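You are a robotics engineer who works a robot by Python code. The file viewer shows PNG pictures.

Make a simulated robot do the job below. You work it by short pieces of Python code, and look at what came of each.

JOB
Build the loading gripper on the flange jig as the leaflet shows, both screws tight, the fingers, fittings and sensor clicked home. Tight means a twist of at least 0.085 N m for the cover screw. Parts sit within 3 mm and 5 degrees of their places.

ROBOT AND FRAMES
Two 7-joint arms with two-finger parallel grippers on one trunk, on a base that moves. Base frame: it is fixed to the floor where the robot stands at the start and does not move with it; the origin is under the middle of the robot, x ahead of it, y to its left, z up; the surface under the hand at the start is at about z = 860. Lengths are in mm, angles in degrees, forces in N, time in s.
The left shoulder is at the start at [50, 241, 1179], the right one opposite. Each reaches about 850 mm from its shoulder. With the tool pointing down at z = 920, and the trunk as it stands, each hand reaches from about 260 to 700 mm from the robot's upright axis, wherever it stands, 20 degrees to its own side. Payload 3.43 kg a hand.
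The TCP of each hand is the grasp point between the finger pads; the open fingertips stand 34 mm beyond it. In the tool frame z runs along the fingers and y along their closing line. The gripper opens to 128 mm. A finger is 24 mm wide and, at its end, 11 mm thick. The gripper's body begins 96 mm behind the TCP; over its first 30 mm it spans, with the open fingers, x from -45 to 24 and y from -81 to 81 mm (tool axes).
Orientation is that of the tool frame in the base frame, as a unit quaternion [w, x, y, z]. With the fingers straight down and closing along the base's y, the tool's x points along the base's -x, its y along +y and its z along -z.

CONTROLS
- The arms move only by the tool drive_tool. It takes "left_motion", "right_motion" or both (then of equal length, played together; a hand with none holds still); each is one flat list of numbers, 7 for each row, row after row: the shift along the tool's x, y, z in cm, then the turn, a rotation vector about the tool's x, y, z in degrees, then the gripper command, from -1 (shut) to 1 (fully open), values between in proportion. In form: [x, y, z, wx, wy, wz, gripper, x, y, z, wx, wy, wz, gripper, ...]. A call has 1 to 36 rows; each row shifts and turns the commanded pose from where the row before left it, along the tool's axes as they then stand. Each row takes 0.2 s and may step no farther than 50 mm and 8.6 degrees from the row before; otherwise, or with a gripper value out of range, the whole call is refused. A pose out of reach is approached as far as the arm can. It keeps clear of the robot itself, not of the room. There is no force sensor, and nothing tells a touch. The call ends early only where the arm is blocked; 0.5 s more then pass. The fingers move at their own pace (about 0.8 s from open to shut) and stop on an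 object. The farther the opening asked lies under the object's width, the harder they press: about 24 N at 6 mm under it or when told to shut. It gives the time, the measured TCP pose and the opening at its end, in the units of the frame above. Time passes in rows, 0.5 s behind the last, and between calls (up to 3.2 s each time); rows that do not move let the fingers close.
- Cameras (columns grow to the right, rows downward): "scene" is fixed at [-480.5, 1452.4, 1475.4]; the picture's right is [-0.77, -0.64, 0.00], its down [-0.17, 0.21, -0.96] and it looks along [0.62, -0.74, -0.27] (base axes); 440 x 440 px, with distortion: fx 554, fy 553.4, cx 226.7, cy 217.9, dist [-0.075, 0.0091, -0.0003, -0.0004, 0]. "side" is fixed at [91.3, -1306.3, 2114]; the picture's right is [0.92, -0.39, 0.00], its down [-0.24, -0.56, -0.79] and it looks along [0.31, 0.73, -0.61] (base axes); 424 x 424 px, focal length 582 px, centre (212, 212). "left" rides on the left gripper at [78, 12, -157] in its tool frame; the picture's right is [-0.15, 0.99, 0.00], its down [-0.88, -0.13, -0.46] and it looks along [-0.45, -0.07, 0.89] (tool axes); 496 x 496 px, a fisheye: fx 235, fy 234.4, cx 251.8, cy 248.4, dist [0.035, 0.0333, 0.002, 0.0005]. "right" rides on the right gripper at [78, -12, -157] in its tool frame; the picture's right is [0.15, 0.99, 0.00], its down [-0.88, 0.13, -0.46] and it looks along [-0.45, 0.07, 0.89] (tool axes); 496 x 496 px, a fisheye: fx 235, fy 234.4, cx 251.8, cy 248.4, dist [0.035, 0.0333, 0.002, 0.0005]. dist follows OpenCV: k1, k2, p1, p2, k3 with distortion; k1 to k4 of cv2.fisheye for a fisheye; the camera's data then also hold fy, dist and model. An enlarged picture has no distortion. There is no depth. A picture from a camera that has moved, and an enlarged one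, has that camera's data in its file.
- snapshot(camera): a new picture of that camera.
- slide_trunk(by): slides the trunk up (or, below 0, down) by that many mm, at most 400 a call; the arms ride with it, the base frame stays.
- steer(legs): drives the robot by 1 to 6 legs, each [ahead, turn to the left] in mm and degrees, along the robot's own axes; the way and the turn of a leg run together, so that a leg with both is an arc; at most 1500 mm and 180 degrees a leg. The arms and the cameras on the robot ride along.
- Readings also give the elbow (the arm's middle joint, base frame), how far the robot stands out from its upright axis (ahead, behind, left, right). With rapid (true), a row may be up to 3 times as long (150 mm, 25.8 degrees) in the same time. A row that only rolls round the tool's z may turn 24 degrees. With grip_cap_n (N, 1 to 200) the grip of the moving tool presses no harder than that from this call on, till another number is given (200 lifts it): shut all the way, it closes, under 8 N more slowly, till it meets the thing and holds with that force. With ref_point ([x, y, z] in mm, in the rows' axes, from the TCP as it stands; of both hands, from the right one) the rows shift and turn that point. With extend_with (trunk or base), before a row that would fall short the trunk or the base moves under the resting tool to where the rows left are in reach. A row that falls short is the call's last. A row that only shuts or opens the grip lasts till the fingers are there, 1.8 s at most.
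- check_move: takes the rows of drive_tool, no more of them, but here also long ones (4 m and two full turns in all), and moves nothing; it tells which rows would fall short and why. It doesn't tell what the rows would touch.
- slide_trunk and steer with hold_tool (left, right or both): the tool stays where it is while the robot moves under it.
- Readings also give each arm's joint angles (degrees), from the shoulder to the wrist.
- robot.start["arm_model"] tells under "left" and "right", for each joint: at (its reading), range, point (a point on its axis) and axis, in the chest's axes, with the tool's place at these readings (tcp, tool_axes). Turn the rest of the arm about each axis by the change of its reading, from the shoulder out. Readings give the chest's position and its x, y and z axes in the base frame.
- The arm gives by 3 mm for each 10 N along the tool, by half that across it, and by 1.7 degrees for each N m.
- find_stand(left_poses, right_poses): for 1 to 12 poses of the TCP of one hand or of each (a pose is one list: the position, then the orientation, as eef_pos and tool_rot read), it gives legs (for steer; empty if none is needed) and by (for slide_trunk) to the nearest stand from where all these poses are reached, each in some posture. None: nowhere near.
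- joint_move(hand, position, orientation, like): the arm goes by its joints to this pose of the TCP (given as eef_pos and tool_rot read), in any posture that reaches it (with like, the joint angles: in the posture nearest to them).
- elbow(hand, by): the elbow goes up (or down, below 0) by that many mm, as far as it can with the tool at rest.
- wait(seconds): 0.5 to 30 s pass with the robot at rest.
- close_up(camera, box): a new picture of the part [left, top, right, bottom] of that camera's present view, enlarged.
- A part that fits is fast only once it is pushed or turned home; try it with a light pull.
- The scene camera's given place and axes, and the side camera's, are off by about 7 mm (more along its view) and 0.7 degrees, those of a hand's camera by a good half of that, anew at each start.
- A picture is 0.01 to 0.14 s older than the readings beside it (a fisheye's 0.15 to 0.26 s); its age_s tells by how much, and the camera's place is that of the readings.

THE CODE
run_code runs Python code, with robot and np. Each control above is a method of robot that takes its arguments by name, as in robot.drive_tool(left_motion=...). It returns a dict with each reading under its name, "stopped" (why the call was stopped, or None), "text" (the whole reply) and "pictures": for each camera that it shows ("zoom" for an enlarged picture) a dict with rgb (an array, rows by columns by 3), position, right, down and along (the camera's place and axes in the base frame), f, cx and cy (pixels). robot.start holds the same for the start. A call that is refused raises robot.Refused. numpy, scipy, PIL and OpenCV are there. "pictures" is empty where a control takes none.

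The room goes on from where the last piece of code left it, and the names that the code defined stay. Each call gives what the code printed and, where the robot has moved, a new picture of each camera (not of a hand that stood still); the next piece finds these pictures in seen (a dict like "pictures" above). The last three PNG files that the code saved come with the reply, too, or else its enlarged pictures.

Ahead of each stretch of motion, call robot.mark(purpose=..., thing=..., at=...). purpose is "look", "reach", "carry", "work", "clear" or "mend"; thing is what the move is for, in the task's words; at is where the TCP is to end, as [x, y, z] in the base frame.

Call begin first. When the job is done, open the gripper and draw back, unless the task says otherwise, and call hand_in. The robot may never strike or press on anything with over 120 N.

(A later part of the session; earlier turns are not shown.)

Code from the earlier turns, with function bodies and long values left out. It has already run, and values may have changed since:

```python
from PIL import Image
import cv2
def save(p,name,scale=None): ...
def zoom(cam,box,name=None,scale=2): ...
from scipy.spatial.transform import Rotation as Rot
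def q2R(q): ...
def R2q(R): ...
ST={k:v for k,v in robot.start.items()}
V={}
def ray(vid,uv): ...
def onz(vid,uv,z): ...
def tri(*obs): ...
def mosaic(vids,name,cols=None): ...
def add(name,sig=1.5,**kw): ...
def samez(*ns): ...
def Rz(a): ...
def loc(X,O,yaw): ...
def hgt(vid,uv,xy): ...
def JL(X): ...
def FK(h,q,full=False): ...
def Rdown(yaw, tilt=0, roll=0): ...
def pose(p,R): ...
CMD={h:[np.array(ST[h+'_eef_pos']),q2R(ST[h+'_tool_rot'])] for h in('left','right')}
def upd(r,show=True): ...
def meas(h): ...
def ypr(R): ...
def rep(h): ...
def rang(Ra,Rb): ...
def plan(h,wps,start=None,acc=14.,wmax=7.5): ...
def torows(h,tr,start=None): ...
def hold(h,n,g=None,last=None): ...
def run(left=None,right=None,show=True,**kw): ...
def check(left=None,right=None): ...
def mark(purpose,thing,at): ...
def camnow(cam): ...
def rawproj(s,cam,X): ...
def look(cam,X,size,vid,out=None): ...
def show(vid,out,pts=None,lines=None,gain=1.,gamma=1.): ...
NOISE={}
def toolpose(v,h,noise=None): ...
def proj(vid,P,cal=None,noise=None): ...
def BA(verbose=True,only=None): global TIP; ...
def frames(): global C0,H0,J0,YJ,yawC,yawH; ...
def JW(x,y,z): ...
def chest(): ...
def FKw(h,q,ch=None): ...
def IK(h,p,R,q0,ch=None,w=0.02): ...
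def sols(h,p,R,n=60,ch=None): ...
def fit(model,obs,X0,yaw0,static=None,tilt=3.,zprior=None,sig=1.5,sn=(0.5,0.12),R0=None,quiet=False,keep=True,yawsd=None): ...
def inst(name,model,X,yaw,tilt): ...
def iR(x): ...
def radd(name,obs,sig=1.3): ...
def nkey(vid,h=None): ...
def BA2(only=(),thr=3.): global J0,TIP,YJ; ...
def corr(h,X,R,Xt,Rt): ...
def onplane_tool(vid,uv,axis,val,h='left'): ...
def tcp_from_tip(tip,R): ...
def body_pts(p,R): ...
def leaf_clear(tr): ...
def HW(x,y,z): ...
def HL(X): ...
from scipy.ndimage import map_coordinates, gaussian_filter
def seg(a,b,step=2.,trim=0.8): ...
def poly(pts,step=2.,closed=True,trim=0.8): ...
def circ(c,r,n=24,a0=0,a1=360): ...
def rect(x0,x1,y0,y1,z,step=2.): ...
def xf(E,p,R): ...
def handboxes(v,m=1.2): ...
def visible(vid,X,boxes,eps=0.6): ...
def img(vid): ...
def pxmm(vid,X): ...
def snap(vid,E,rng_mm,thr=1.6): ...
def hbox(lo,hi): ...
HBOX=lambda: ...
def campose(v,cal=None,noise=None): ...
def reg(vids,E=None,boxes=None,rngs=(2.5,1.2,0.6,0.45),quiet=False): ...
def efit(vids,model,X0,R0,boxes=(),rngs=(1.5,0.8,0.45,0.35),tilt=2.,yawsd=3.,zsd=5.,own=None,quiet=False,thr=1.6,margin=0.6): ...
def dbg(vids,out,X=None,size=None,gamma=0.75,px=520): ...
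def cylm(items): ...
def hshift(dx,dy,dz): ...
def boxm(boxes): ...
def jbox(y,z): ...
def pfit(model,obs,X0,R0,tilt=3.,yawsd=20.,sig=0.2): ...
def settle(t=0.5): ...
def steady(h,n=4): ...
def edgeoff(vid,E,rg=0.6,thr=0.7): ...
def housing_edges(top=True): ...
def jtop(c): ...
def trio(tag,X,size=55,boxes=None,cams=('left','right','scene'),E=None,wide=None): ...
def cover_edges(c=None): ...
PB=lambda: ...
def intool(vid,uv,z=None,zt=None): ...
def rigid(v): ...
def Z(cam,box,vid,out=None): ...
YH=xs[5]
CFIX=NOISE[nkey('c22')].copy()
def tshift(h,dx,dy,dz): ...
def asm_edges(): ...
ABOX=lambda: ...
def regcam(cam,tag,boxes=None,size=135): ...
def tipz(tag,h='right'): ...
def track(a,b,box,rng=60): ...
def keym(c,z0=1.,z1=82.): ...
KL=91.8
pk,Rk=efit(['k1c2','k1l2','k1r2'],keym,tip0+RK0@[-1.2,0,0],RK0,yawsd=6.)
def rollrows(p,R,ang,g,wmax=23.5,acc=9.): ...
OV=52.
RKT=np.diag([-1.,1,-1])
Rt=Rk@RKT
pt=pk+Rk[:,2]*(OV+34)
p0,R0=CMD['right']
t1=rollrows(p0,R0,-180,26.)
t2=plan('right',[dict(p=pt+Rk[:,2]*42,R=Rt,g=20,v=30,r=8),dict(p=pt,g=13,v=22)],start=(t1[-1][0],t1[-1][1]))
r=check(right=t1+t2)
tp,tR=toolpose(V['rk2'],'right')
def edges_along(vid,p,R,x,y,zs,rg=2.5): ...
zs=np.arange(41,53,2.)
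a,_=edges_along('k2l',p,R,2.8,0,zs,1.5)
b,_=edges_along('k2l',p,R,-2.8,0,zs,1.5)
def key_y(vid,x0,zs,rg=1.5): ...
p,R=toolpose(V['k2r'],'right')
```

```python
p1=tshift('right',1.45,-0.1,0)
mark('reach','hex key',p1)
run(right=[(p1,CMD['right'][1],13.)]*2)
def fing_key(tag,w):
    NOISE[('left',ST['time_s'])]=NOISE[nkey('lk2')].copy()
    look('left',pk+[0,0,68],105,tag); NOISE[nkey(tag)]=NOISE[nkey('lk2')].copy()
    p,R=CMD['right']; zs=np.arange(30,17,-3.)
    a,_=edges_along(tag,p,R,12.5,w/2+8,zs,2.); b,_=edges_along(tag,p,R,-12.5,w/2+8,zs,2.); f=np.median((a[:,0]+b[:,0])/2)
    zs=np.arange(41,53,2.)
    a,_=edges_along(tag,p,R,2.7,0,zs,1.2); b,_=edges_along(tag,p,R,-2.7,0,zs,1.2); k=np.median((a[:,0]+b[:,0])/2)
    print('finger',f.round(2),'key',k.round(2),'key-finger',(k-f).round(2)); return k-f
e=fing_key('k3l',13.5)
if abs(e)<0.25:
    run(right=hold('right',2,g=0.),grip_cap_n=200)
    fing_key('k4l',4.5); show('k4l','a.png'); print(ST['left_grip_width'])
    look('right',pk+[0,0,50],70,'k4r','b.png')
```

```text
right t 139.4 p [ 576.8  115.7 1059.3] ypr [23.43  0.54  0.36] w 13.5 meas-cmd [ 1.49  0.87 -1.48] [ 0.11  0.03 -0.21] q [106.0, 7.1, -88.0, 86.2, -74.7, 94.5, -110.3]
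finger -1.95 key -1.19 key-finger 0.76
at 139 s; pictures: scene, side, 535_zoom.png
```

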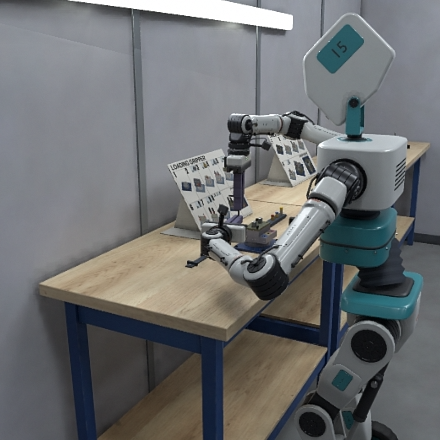

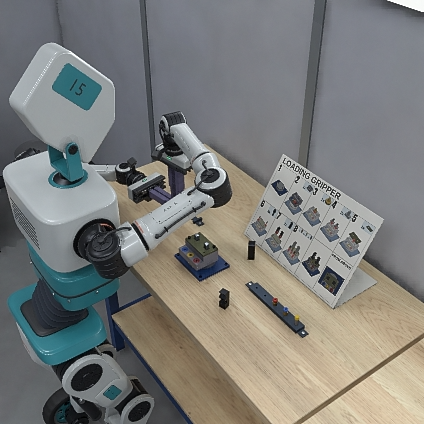

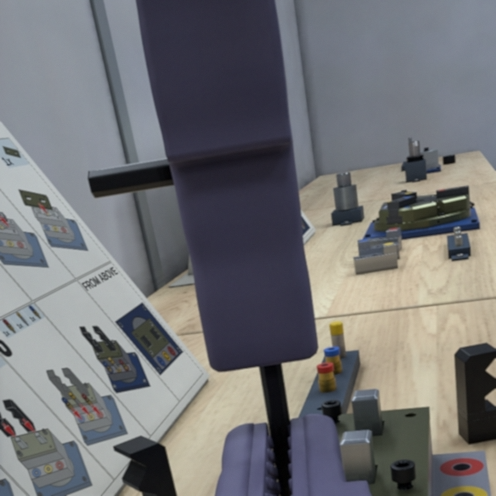

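```python
settle(0.5)
e=fing_key('k3l',13.5)
if abs(e)>=0.25:
    p1=tshift('right',e,0,0); run(right=[(p1,CMD['right'][1],13.)]*2); settle(0.5); e=fing_key('k3l',13.5)
if abs(e)<0.3:
    run(right=hold('right',2,g=0.),grip_cap_n=200); settle(0.5)
    fing_key('k4l',4.5); show('k4l','a.png'); print(ST['left_grip_width'],ST['right_grip_width'])
    look('right',pk+[0,0,50],70,'k4r','b.png')
```

```text
finger -1.92 key -1.19 key-finger 0.73
right t 140.4 p [ 577.1  114.6 1058.9] ypr [23.43  0.52  0.24] w 13.5 meas-cmd [ 2.46  0.06 -1.87] [-0.    0.01 -0.21] q [106.0, 7.3, -88.0, 86.5, -74.7, 94.5, -110.1]
finger -1.79 key -0.28 key-finger 1.51
at 141 s; pictures: scene, side, 539_zoom.png, 543_zoom.png
```

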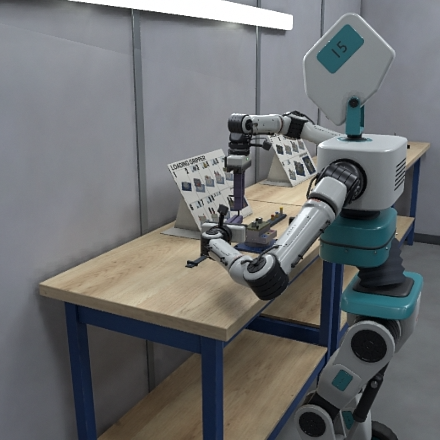

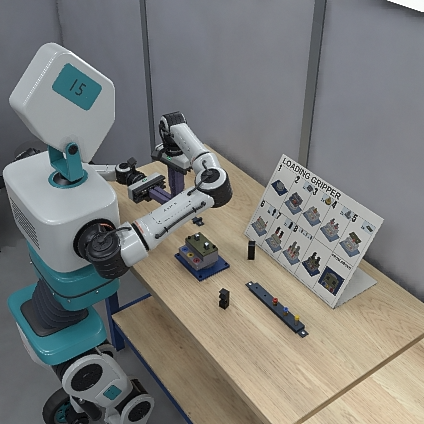

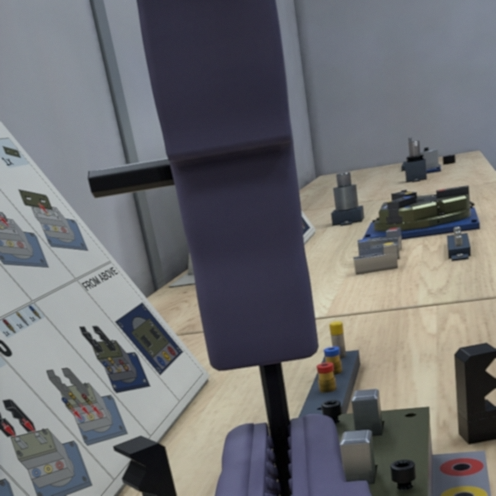

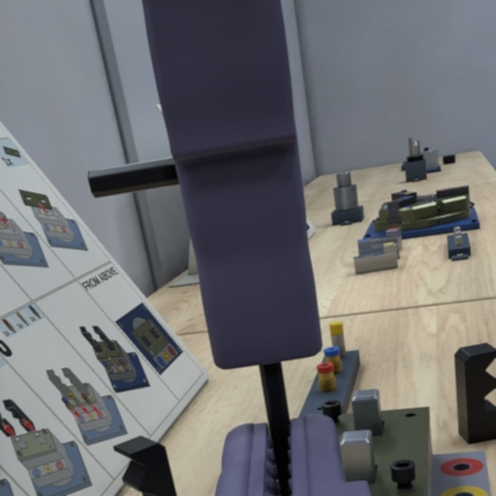

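```python
def fk2(tag,w):
    p,R=pt,Rt     # fixed reference frame (key frame at first fit)
    zs=np.arange(30,17,-2.); f=0.
    for rg in(3.,1.2):
        a,_=edges_along(tag,p,R,12.6+f,w/2+8,zs,rg); b,_=edges_along(tag,p,R,-12.6+f,w/2+8,zs,rg); f=np.median((a[:,0]+b[:,0])/2)
    wf=np.median(a[:,0]-b[:,0])
    zs=np.arange(41,53,2.); k=0.
    for rg in(1.5,1.):
        a,_=edges_along(tag,p,R,2.7+k,0,zs,rg); b,_=edges_along(tag,p,R,-2.7+k,0,zs,rg); k=np.median((a[:,0]+b[:,0])/2)
    print(tag,'finger',f.round(2),wf.round(2),'key',k.round(2),np.median(a[:,0]-b[:,0]).round(2),'key-finger',(k-f).round(2)); return k-f
fk2('k2l',13.5); e=fk2('k3l',13.5); print((CMD['right'][0]-pt)@Rt)
```

```text
k2l finger -1.49 25.19 key 0.01 5.39 key-finger 1.51
k3l finger 0.4 25.09 key -0.03 5.39 key-finger -0.42
[ 2.18 -0.1  -0.  ]
at 141 s; pictures: none, as the robot has not moved
```

```python
p1=tshift('right',-0.42,0,0); R1=CMD['right'][1]
run(right=[(p1,R1,13.)]*2+[(p1,R1,0.)]*2,grip_cap_n=200); settle(0.5)
look('left',pk+[0,0,68],105,'k4l','a.png'); NOISE[nkey('k4l')]=NOISE[nkey('lk2')].copy()
fk2('k4l',4.5); print(ST['left_grip_width'],ST['right_grip_width'])
look('right',pk+[0,0,50],70,'k4r','b.png')
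```

```text
right t 142.0 p [ 577.1  114.8 1059. ] ypr [23.43  0.54  0.36] w 4.6 meas-cmd [ 2.08  0.1  -1.77] [ 0.11  0.03 -0.21] q [106.0, 7.3, -88.0, 86.5, -74.7, 94.4, -110.1]
k4l finger 0.42 25.08 key -0.03 5.38 key-finger -0.45
4.7 4.6
at 143 s; pictures: scene, right, left, side, a.png, b.png
```

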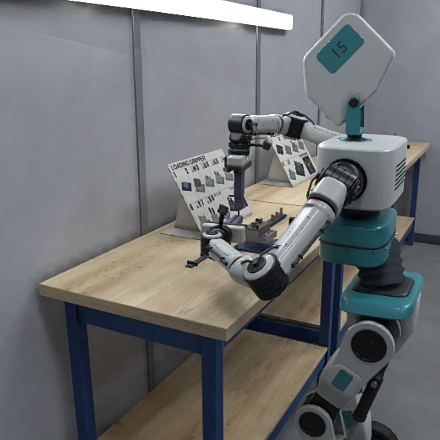

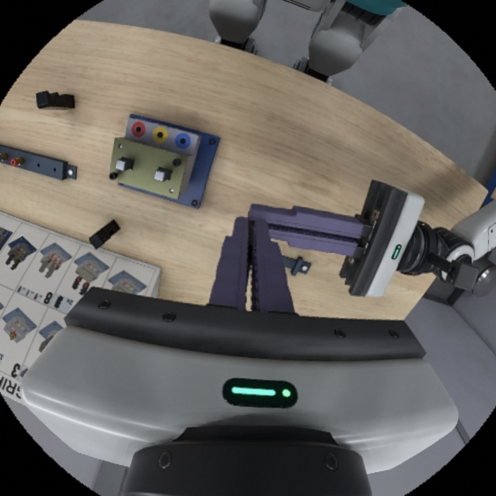

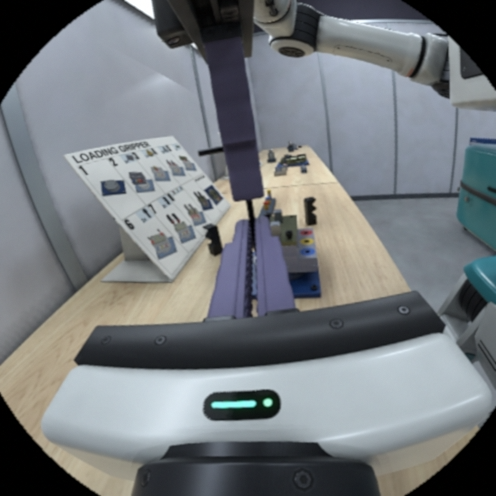

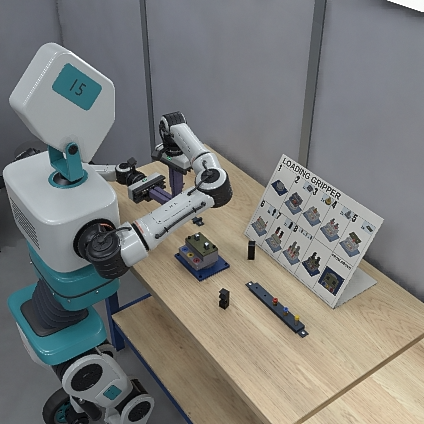

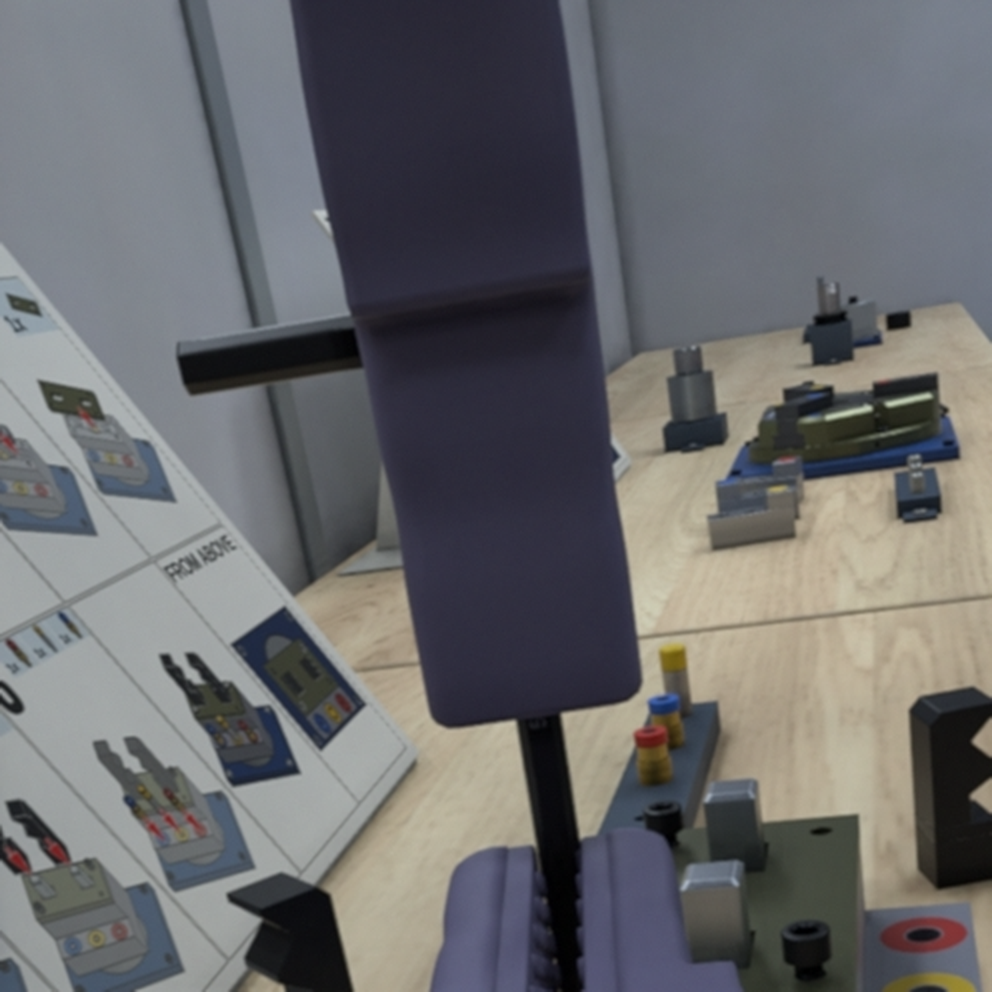

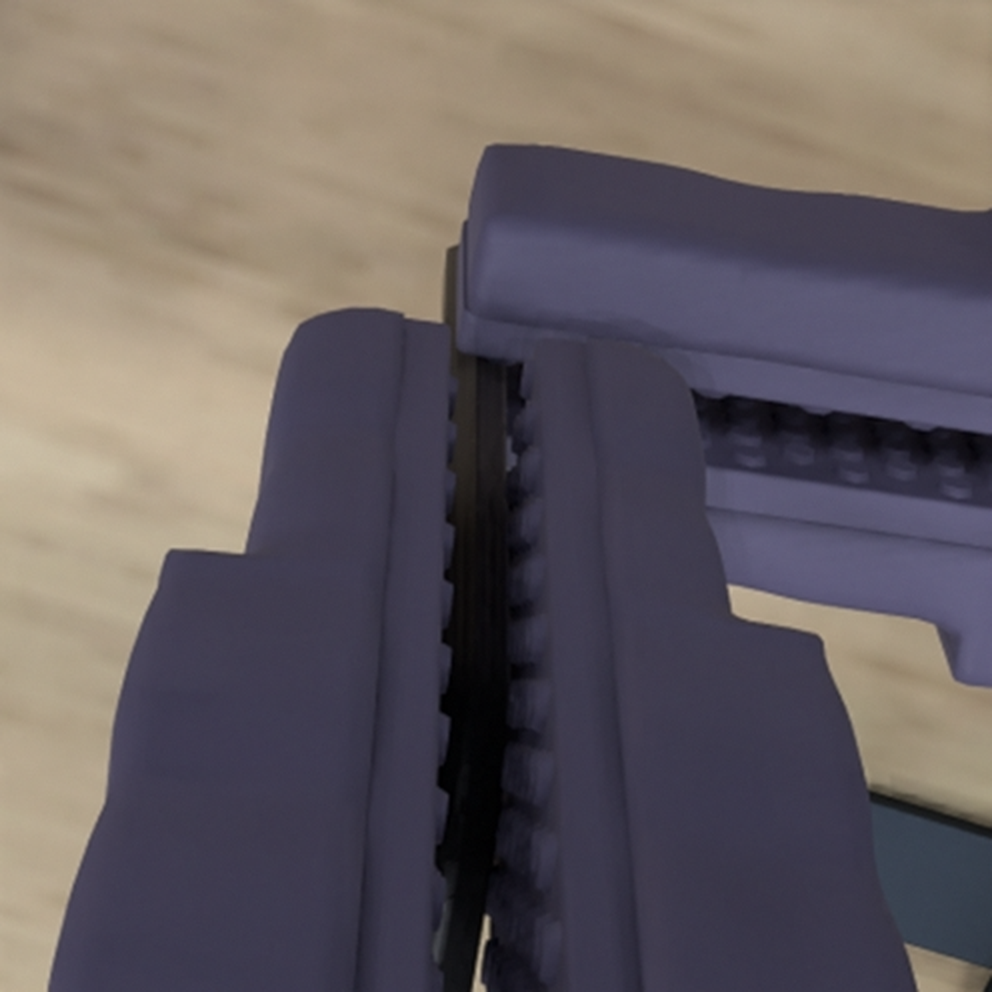

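```python
regcam('right','k5'); regcam('left','k5')
tp,tR=toolpose(V['lk5'],'left'); c=(campose(V['lk5'])[0]-tp)@tR
for nm,s in(('s1',(-19,40)),('s2',(19,-40))):
    for z in(8,16,26):
        X=(HW(*s,z)-tp)@tR; d=X-c
        print(nm,z,'at x=12',(c+d*(12-c[0])/d[0]).round(1),'at x=-12',(c+d*(-12-c[0])/d[0]).round(1))
look('right',HW(-19,40,16),24,'s1r'); look('right',HW(19,-40,16),24,'s2r'); look('left',HW(-19,40,14),30,'s1l'); 
NOISE[('scene',V['s1r']['t'])]=CFIX.copy()
Z('scene',[251,214,265,228],'s1c')
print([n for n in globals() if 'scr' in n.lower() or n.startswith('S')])
ims=[cv2.resize(((V[v]['rgb']/255.)**0.5*255).astype(np.uint8),(520,520),interpolation=cv2.INTER_CUBIC) for v in('s1r','s2r','s1l')]
Image.fromarray(np.hstack(ims)).save('a.png')
```

```text
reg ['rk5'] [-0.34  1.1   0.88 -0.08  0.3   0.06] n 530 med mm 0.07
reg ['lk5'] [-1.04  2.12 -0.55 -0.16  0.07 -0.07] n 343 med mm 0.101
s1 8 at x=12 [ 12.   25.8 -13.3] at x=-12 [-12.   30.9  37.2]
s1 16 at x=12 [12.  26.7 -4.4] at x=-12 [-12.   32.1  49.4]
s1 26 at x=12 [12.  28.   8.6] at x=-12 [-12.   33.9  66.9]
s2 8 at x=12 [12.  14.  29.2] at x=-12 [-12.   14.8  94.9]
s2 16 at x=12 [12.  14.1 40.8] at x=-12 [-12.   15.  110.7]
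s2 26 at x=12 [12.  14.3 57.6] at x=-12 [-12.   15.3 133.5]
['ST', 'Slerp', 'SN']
at 143 s; pictures: a.png
```

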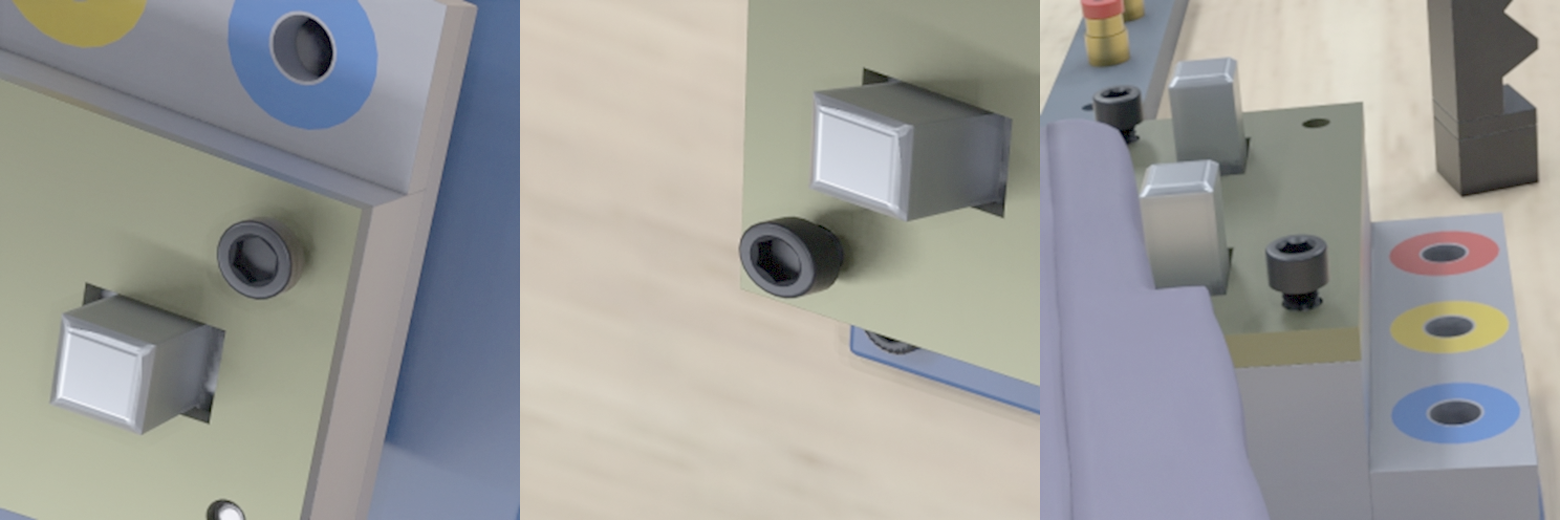

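```python
look('left',HW(19,-40,14),30,'s2l'); look('scene',HW(19,-40,14),40,'s2c'); look('scene',HW(-19,40,14),40,'s1c')
headm=cylm([('far',-0.1,4.6),('sil',-5.6,-0.8,4.75),('ring',-5.9,4.7)])
def rect_top(vid,X,half=7,px=400,gamma=0.45):
    # rectified view on the horizontal plane through X, axes = H frame (x up, y left)
    g=np.linspace(half,-half,px); P=X+g[:,None,None]*Rz(YH)[:,0]+g[None,:,None]*Rz(YH)[:,1]
    uv=proj(vid,P.reshape(-1,3)).reshape(px,px,2)/2-0.5
    im=cv2.remap(V[vid]['rgb'],uv[...,0].astype(np.float32),uv[...,1].astype(np.float32),cv2.INTER_CUBIC)
    return ((im/255.)**gamma*255).astype(np.uint8)
S1,_=efit(['s1r','s1l','s1c'],headm,HW(-19,40,15.8),Rz(YH),boxes=PB(),tilt=0.7,yawsd=0.01)
S2,_=efit(['s2r','s2l','s2c'],headm,HW(19,-40,15.8),Rz(YH),boxes=PB(),tilt=0.7,yawsd=0.01)
dbg(['s1r','s1l','s1c'],'a.png',X=S1-[0,0,3],size=22,gamma=0.5); dbg(['s2r','s2l','s2c'],'b.png',X=S2-[0,0,3],size=22,gamma=0.5)
Image.fromarray(np.hstack([rect_top('s1r',S1,6,600),rect_top('s2r',S2,6,600)])).save('c.png')
```

```text
efit [575.68  14.45 946.32] H frame [-18.97  39.97  15.74] dyaw,pitch,roll [ 0.   -0.37 -0.32] sd [0.09 0.12 0.07 0.72 1.02 0.01] n [26, 28, 28] med 0.084
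efit [630.21 -55.72 946.31] H frame [ 19.16 -40.3   15.72] dyaw,pitch,roll [0.   0.09 0.1 ] sd [0.1  0.09 0.08 0.62 0.65 0.01] n [26, 20, 19] med 0.131
at 143 s; pictures: a.png, b.png, c.png
```

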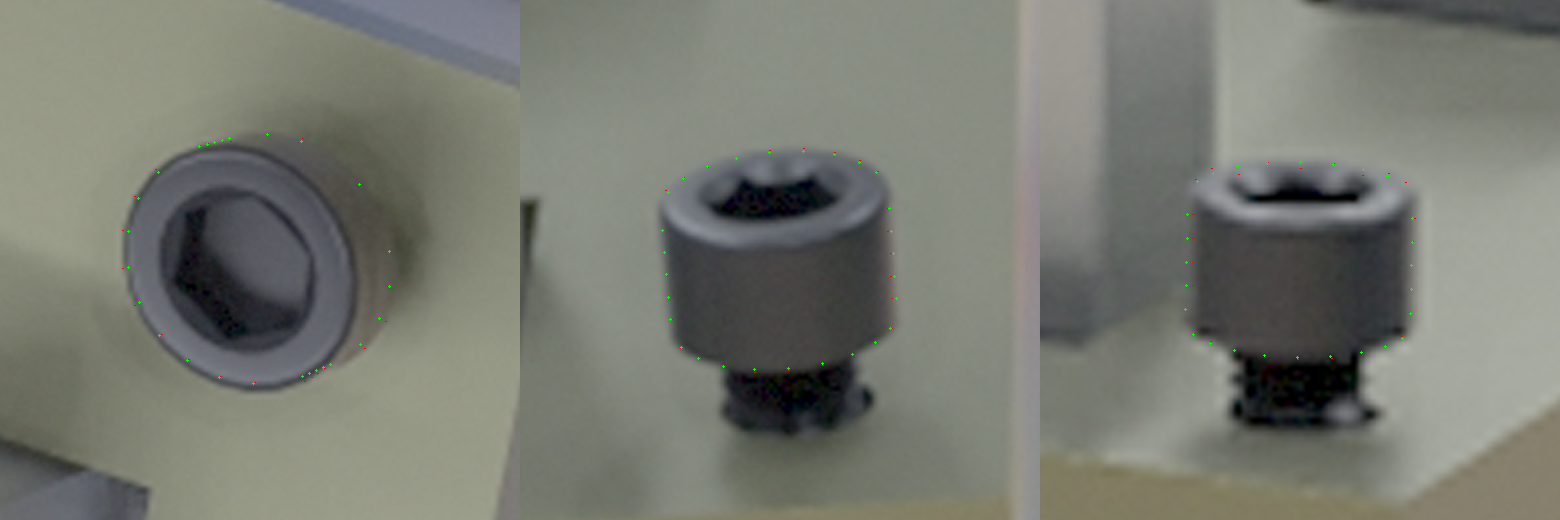

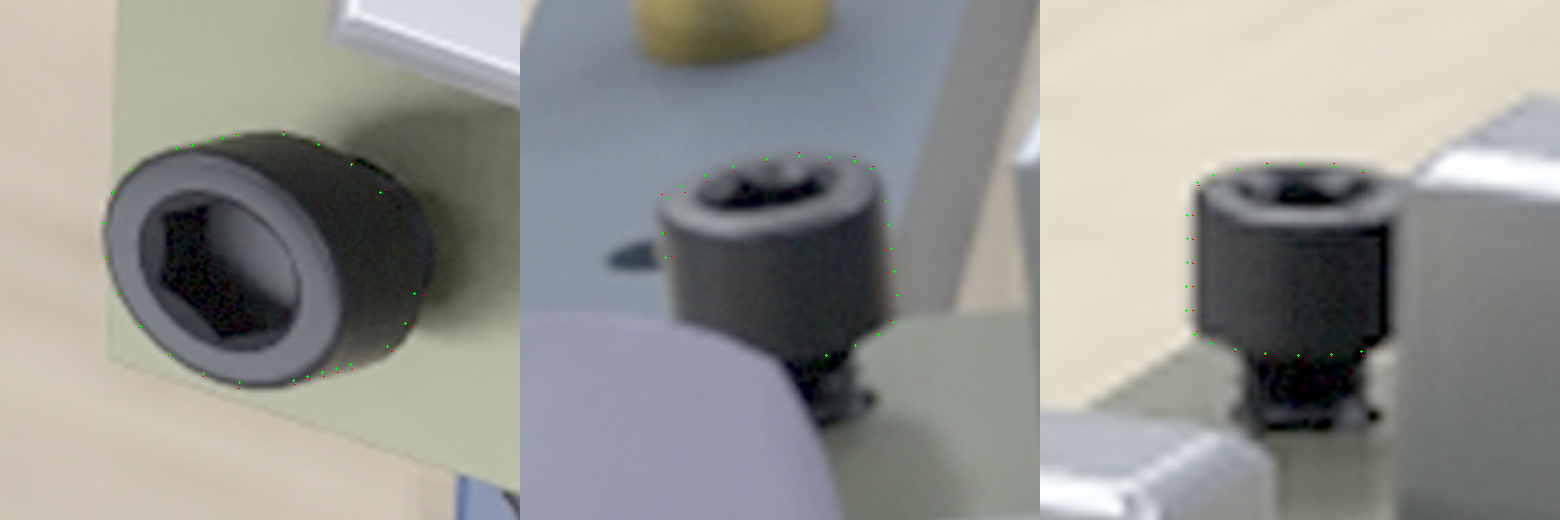

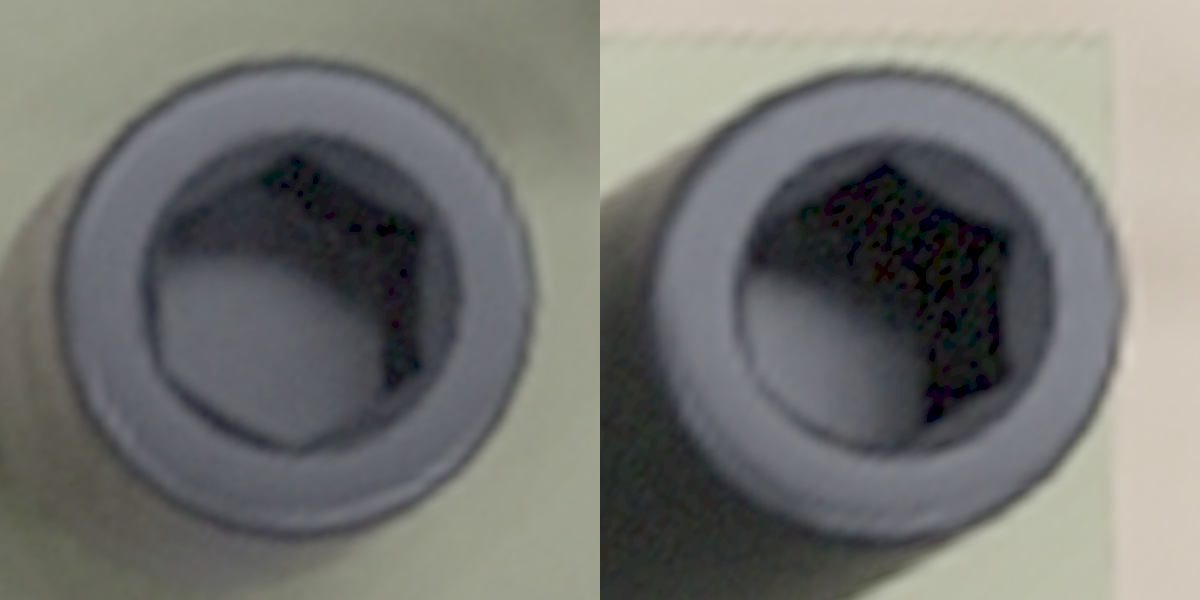

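```python
KT=np.array([-0.45,-0.1,85.6])
HANDOVER=dict(right=[CMD['right'][0].copy(),CMD['right'][1].copy()],left=[CMD['left'][0].copy(),CMD['left'][1].copy()],pk=pk.copy(),Rk=Rk.copy())
R1=Rdown(YH+60); bias=np.array([1.2,0.5,-0.4])
ph=HW(-19,40,19)-R1@KT-bias
p0,R0=CMD['right']
tr=hold('right',3)+plan('right',[dict(p=ph+[0,0,17],R=R1,v=35,r=14),dict(p=ph,v=14)],wmax=8.3)
tl=hold('left',1,g=80.)
r=check(left=tl,right=tr)
if 'every row' in r['text']:
    mark('carry','hex key',ph)
    run(left=tl,right=tr); steady('right')
    print(ST["right joints allow a turn about the tool's z of"])
    regcam('right','h1'); regcam('left','h1'); regcam('scene','h1')
    look('right',HW(-19,40,20),30,'h1r','a.png'); look('left',HW(-19,40,38),75,'h1l','b.png'); look('scene',HW(-19,40,38),75,'h1c','c.png')
```

```text
13 rows: every row is in reach
left t 146.3 p [565.1 145.6 994.9] ypr [  11.13  -89.77 -101.13] w 80.7 meas-cmd [ 0.12 -2.2  -0.1 ] [ 0.04 -0.22 -0.18] q [22.9, 53.1, -41.6, 110.6, 143.5, -40.0, 90.5]
right t 146.3 p [ 575.1   13.4 1034.5] ypr [72.34 -0.32 -0.05] w 4.6 meas-cmd [ 0.89 -0.17 -1.08] [-0.32  0.05 -0.1 ] q [100.8, 25.5, -85.4, 106.0, -77.9, 96.4, -157.8]
steady after 1 [ 575.3   13.6 1034.6  175.2  -10.8 1178.7 -350.    51. ]
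[360.0, -10.0]
reg ['rh1'] [ 0.71  0.04  0.17 -0.17  0.1   0.2 ] n 442 med mm 0.089
reg ['lh1'] [-0.79  1.49 -0.93 -0.17  0.1  -0.02] n 335 med mm 0.096
at 147 s; pictures: scene, right, left, side, a.png, b.png, c.png
```

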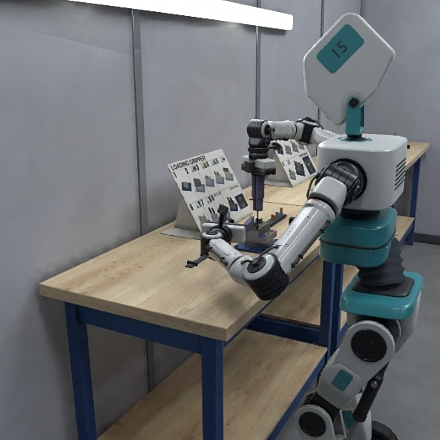

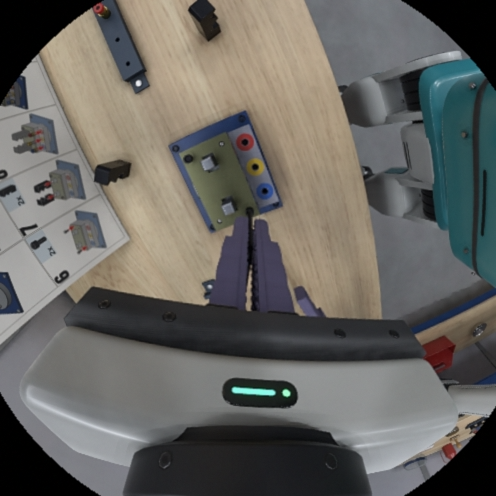

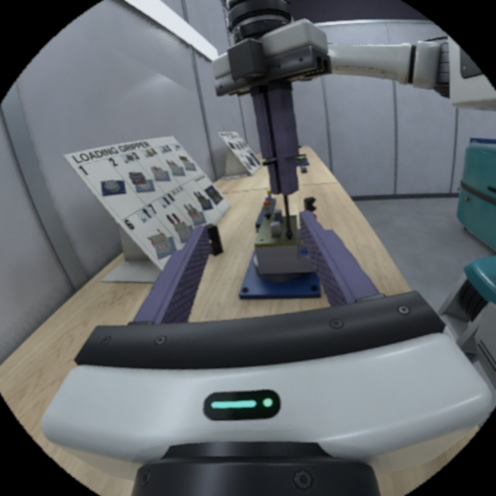

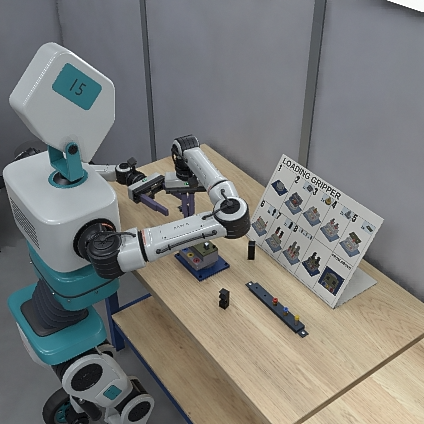

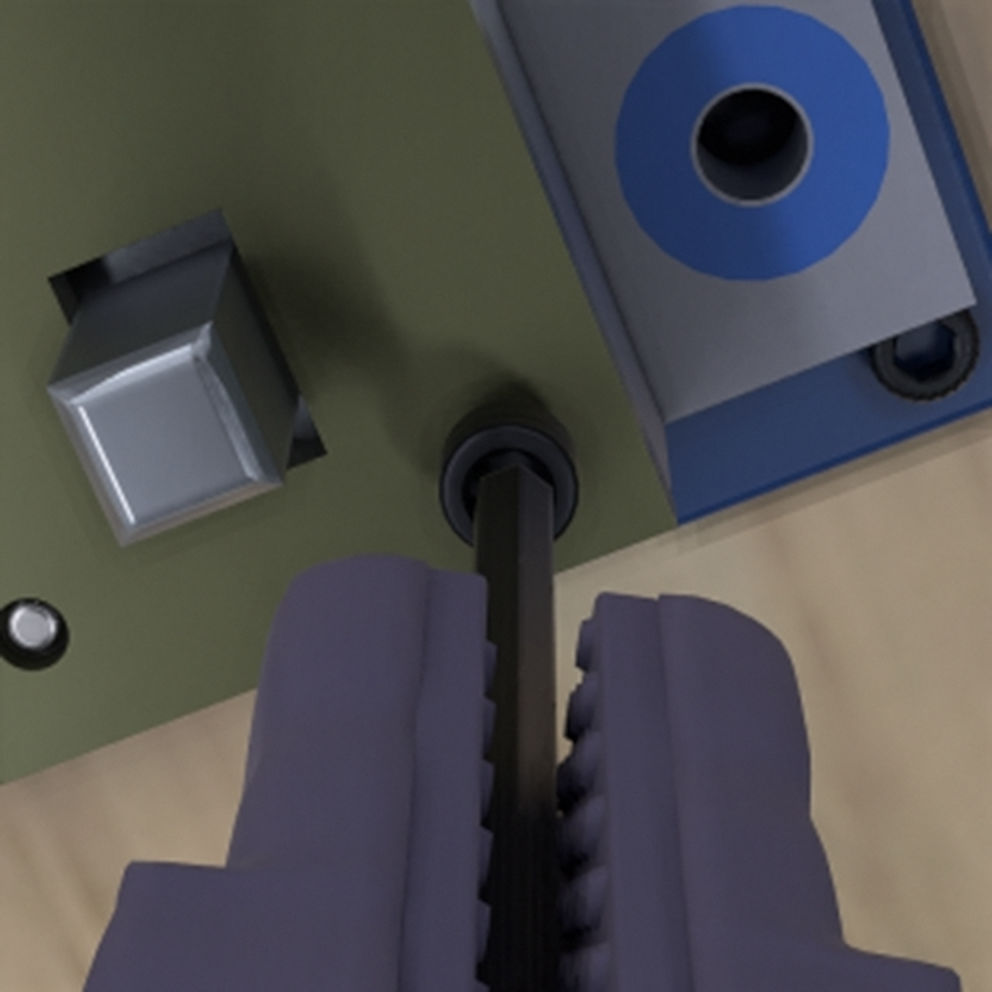

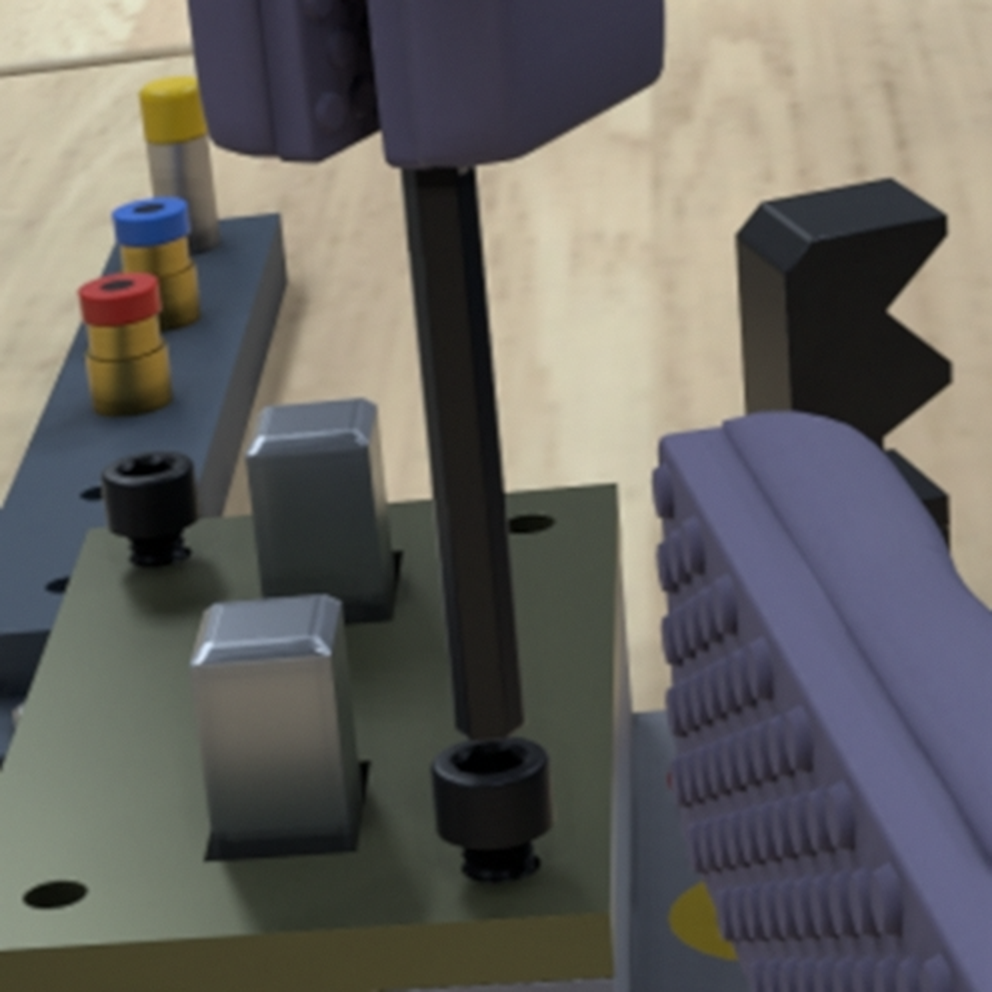

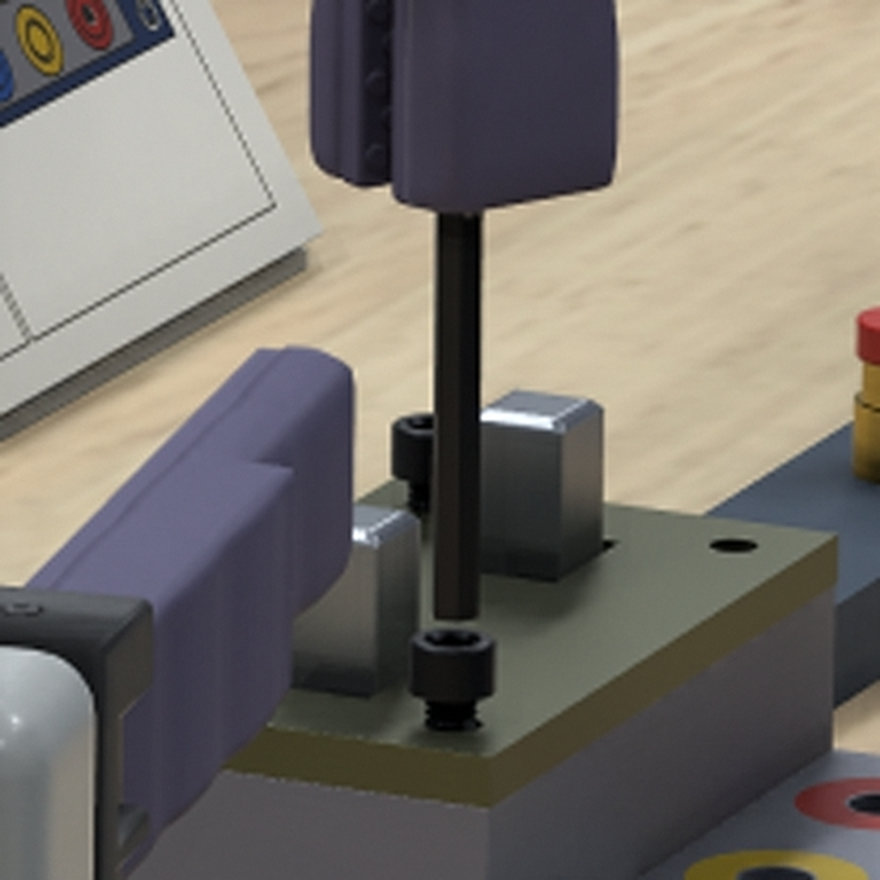

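```python
def tipm(z0=0.8,z1=46.,end=True):
    def f(c):
        E=[]; a=np.radians(np.arange(6)*60.); C=np.stack([2.8*np.cos(a),2.8*np.sin(a)],1)
        d=c[:2]/np.linalg.norm(c[:2]); s=C@np.array([-d[1],d[0]])
        for i in (s.argmax(),s.argmin()): E.append(seg((*C[i],z0),(*C[i],z1),1.2,0.3))
        if end:
            for i in range(6):
                m=(C[i]+C[(i+1)%6])/2
                if m@d>1.0: E.append(seg((*C[i],0),(*C[(i+1)%6],0),0.35,0.4))
        return np.vstack(E)
    return f
def headbox(S): return (S,Rz(YH),np.array([-3.6,-3.6,-6]),np.array([3.6,3.6,0.]))
def meas_key(tag,S,X0=None,end=True,z0=0.8,out='a.png',cams=('right','left','scene')):
    """S: screw top (world). returns tip pose"""
    vs=[]
    for cam in cams:
        regcam(cam,tag); k=dict(left='l',right='r',scene='c',side='s')[cam]
        look(cam,S+[0,0,4 if cam=='right' else 20],30 if cam=='right' else 66,tag+k); vs.append(tag+k)
    p,R=CMD['right']; X0=p+R@KT+bias if X0 is None else X0
    X,Rk_=efit(vs,tipm(z0,46.,end),X0,R@RKT,rngs=(1.2,0.7,0.45,0.35),yawsd=0.3,tilt=1.,zsd=1.5 if end else 0.05)
    print('  tip-screw (H axes)',((X-S)@Rz(YH)).round(2),' tilt dir (H) deg',np.degrees(Rz(YH).T@Rk_[:,2])[:2].round(2),' true-cmd',(X-p-R@KT).round(2))
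    if out: dbg(vs,out,X=S+[0,0,5],size=30,gamma=0.55)
    return X,Rk_
X,Rk_=meas_key('h1',S1)
S1b,_=efit(['h1r','h1l','h1c'],cylm([('sil',-5.6,-0.8,4.7),('ring',-5.9,4.7)]),S1,Rz(YH),boxes=PB(),tilt=0.7,yawsd=0.01)
tp,tR=toolpose(V['rh1'],'right'); print('tip in tool',(X-tp)@tR)
```

```text
reg ['rh1'] [ 0.68  0.06  0.17 -0.18  0.08  0.19] n 441 med mm 0.088
reg ['lh1'] [-0.78  1.49 -0.95 -0.18  0.1  -0.02] n 334 med mm 0.091
efit [575.35  14.22 949.25] H frame [-19.34  39.83  18.66] dyaw,pitch,roll [54.58  0.37  0.03] sd [0.04 0.07 0.05 0.17 0.09 1.16] n [60, 88, 88] med 0.053
  tip-screw (H axes) [-0.38 -0.15  2.92]  tilt dir (H) deg [0.24 0.29]  true-cmd [ 0.9   0.26 -0.74]
efit [575.75  14.34 946.2 ] H frame [-18.93  39.86  15.62] dyaw,pitch,roll [-0.    0.06 -0.02] sd [0.06 0.09 0.08 0.69 0.65 0.01] n [17, 19, 19] med 0.069
tip in tool [-0.79 -0.25 85.95]
at 147 s; pictures: a.png
```

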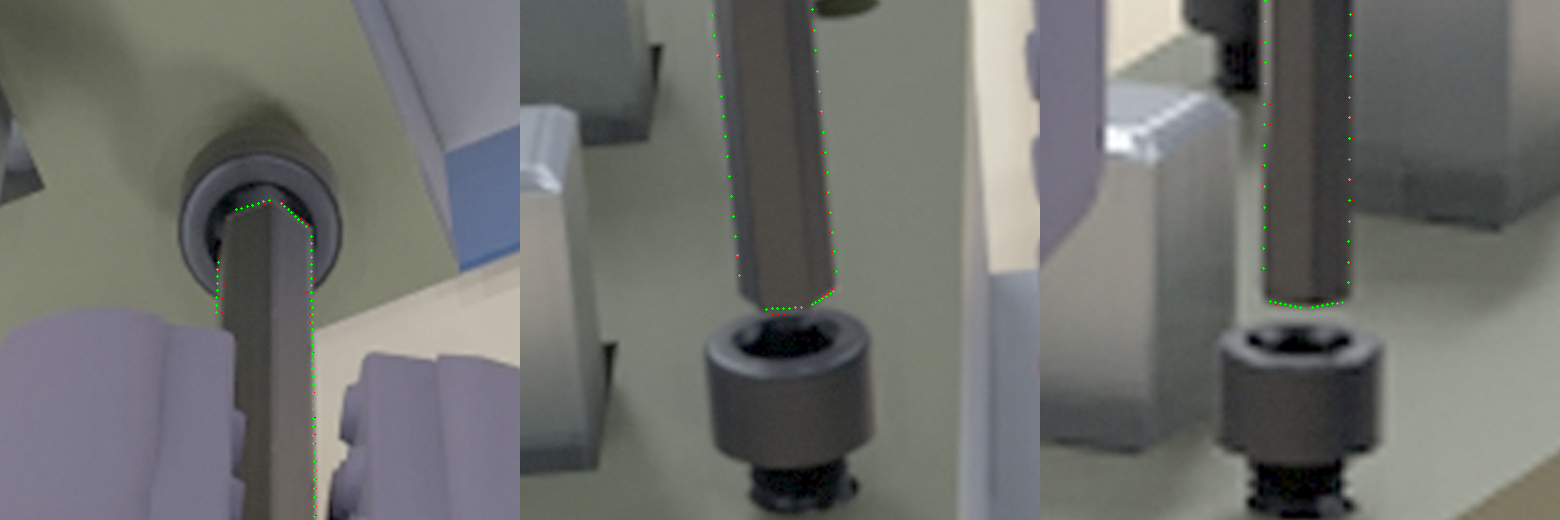

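```python
for v in('h1l','h1c','h1r'):
    c=HL(campose(V[v])[0])-HL(S1); print(v,'azimuth',np.degrees(np.arctan2(c[1],c[0])).round(1),c)
def unroll(vid,X,R,z0,z1,half=4.5,n=450):
    c=(campose(V[vid])[0]-X)@R; d=c[:2]/np.linalg.norm(c[:2]); e=np.array([-d[1],d[0],0]); s=np.linspace(-half,half,n); zs=np.linspace(z1,z0,120)
    P=X+(s[None,:,None]*e+zs[:,None,None]*np.array([0,0,1.]))@R.T
    uv=proj(vid,P.reshape(-1,3)).reshape(len(zs),n,2)/2-0.5
    im=cv2.remap(V[vid]['rgb'],uv[...,0].astype(np.float32),uv[...,1].astype(np.float32),cv2.INTER_CUBIC).astype(float)
    pr=im.mean(0); g=np.linalg.norm(np.gradient(np.log(gaussian_filter(pr,(3,0))+5),axis=0),axis=1)
    from scipy.signal import find_peaks
    k,_=find_peaks(g,height=0.002); print(vid,[(round(s[i],2),round(g[i]*100,1)) for i in k])
    return ((im/255)**0.5*255).clip(0,255).astype(np.uint8)
Image.fromarray(np.vstack([unroll('h1l',X,Rk_,3,30),unroll('h1c',X,Rk_,3,20)])).resize((900,480)).save('a.png')
p,R=CMD['right']; Ksa=p+R@[-20,0,-6]
look('left',Ksa,70,'h1l2','b.png'); look('scene',Ksa,70,'h1c2','c.png')
pk2,Rk2=efit(['h1l2','h1c2','h1l','h1c'],lambda c:keym(c,1,45),X,R@RKT,yawsd=6.)
```

```text
h1l azimuth 94.2 [-20.57 282.78 125.89]
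h1c azimuth 113.7 [-718.49 1638.84  529.12]
h1r azimuth -112.7 [-30.56 -73.17 247.39]
h1l [(np.float64(-3.32), np.float64(0.3)), (np.float64(-2.7), np.float64(8.8)), (np.float64(-2.3), np.float64(0.6)), (np.float64(-1.87), np.float64(2.4)), (np.float64(-1.41), np.float64(0.6)), (np.float64(1.21), np.float64(2.5)), (np.float64(1.57), np.float64(0.9)), (np.float64(2.19), np.float64(0.6)), (np.float64(2.6), np.float64(11.8)), (np.float64(3.3), np.float64(0.3))]
h1c [(np.float64(-4.2), np.float64(0.2)), (np.float64(-3.98), np.float64(0.4)), (np.float64(-3.64), np.float64(0.4)), (np.float64(-2.94), np.float64(2.4)), (np.float64(-2.78), np.float64(2.8)), (np.float64(-2.09), np.float64(5.4)), (np.float64(-1.67), np.float64(1.4)), (np.float64(-0.81), np.float64(0.3)), (np.float64(0.23), np.float64(3.2)), (np.float64(0.77), np.float64(0.7)), (np.float64(1.63), np.float64(0.5)), (np.float64(1.99), np.float64(0.9)), (np.float64(2.42), np.float64(5.8)), (np.float64(3.18), np.float64(0.6))]
efit [575.73  13.57 949.52] H frame [-19.11  39.1   18.94] dyaw,pitch,roll [53.46  1.13 -1.03] sd [0.11 0.21 0.21 0.39 0.24 1.07] n [38, 44, 58, 58] med 0.107
at 147 s; pictures: a.png, b.png, c.png
```

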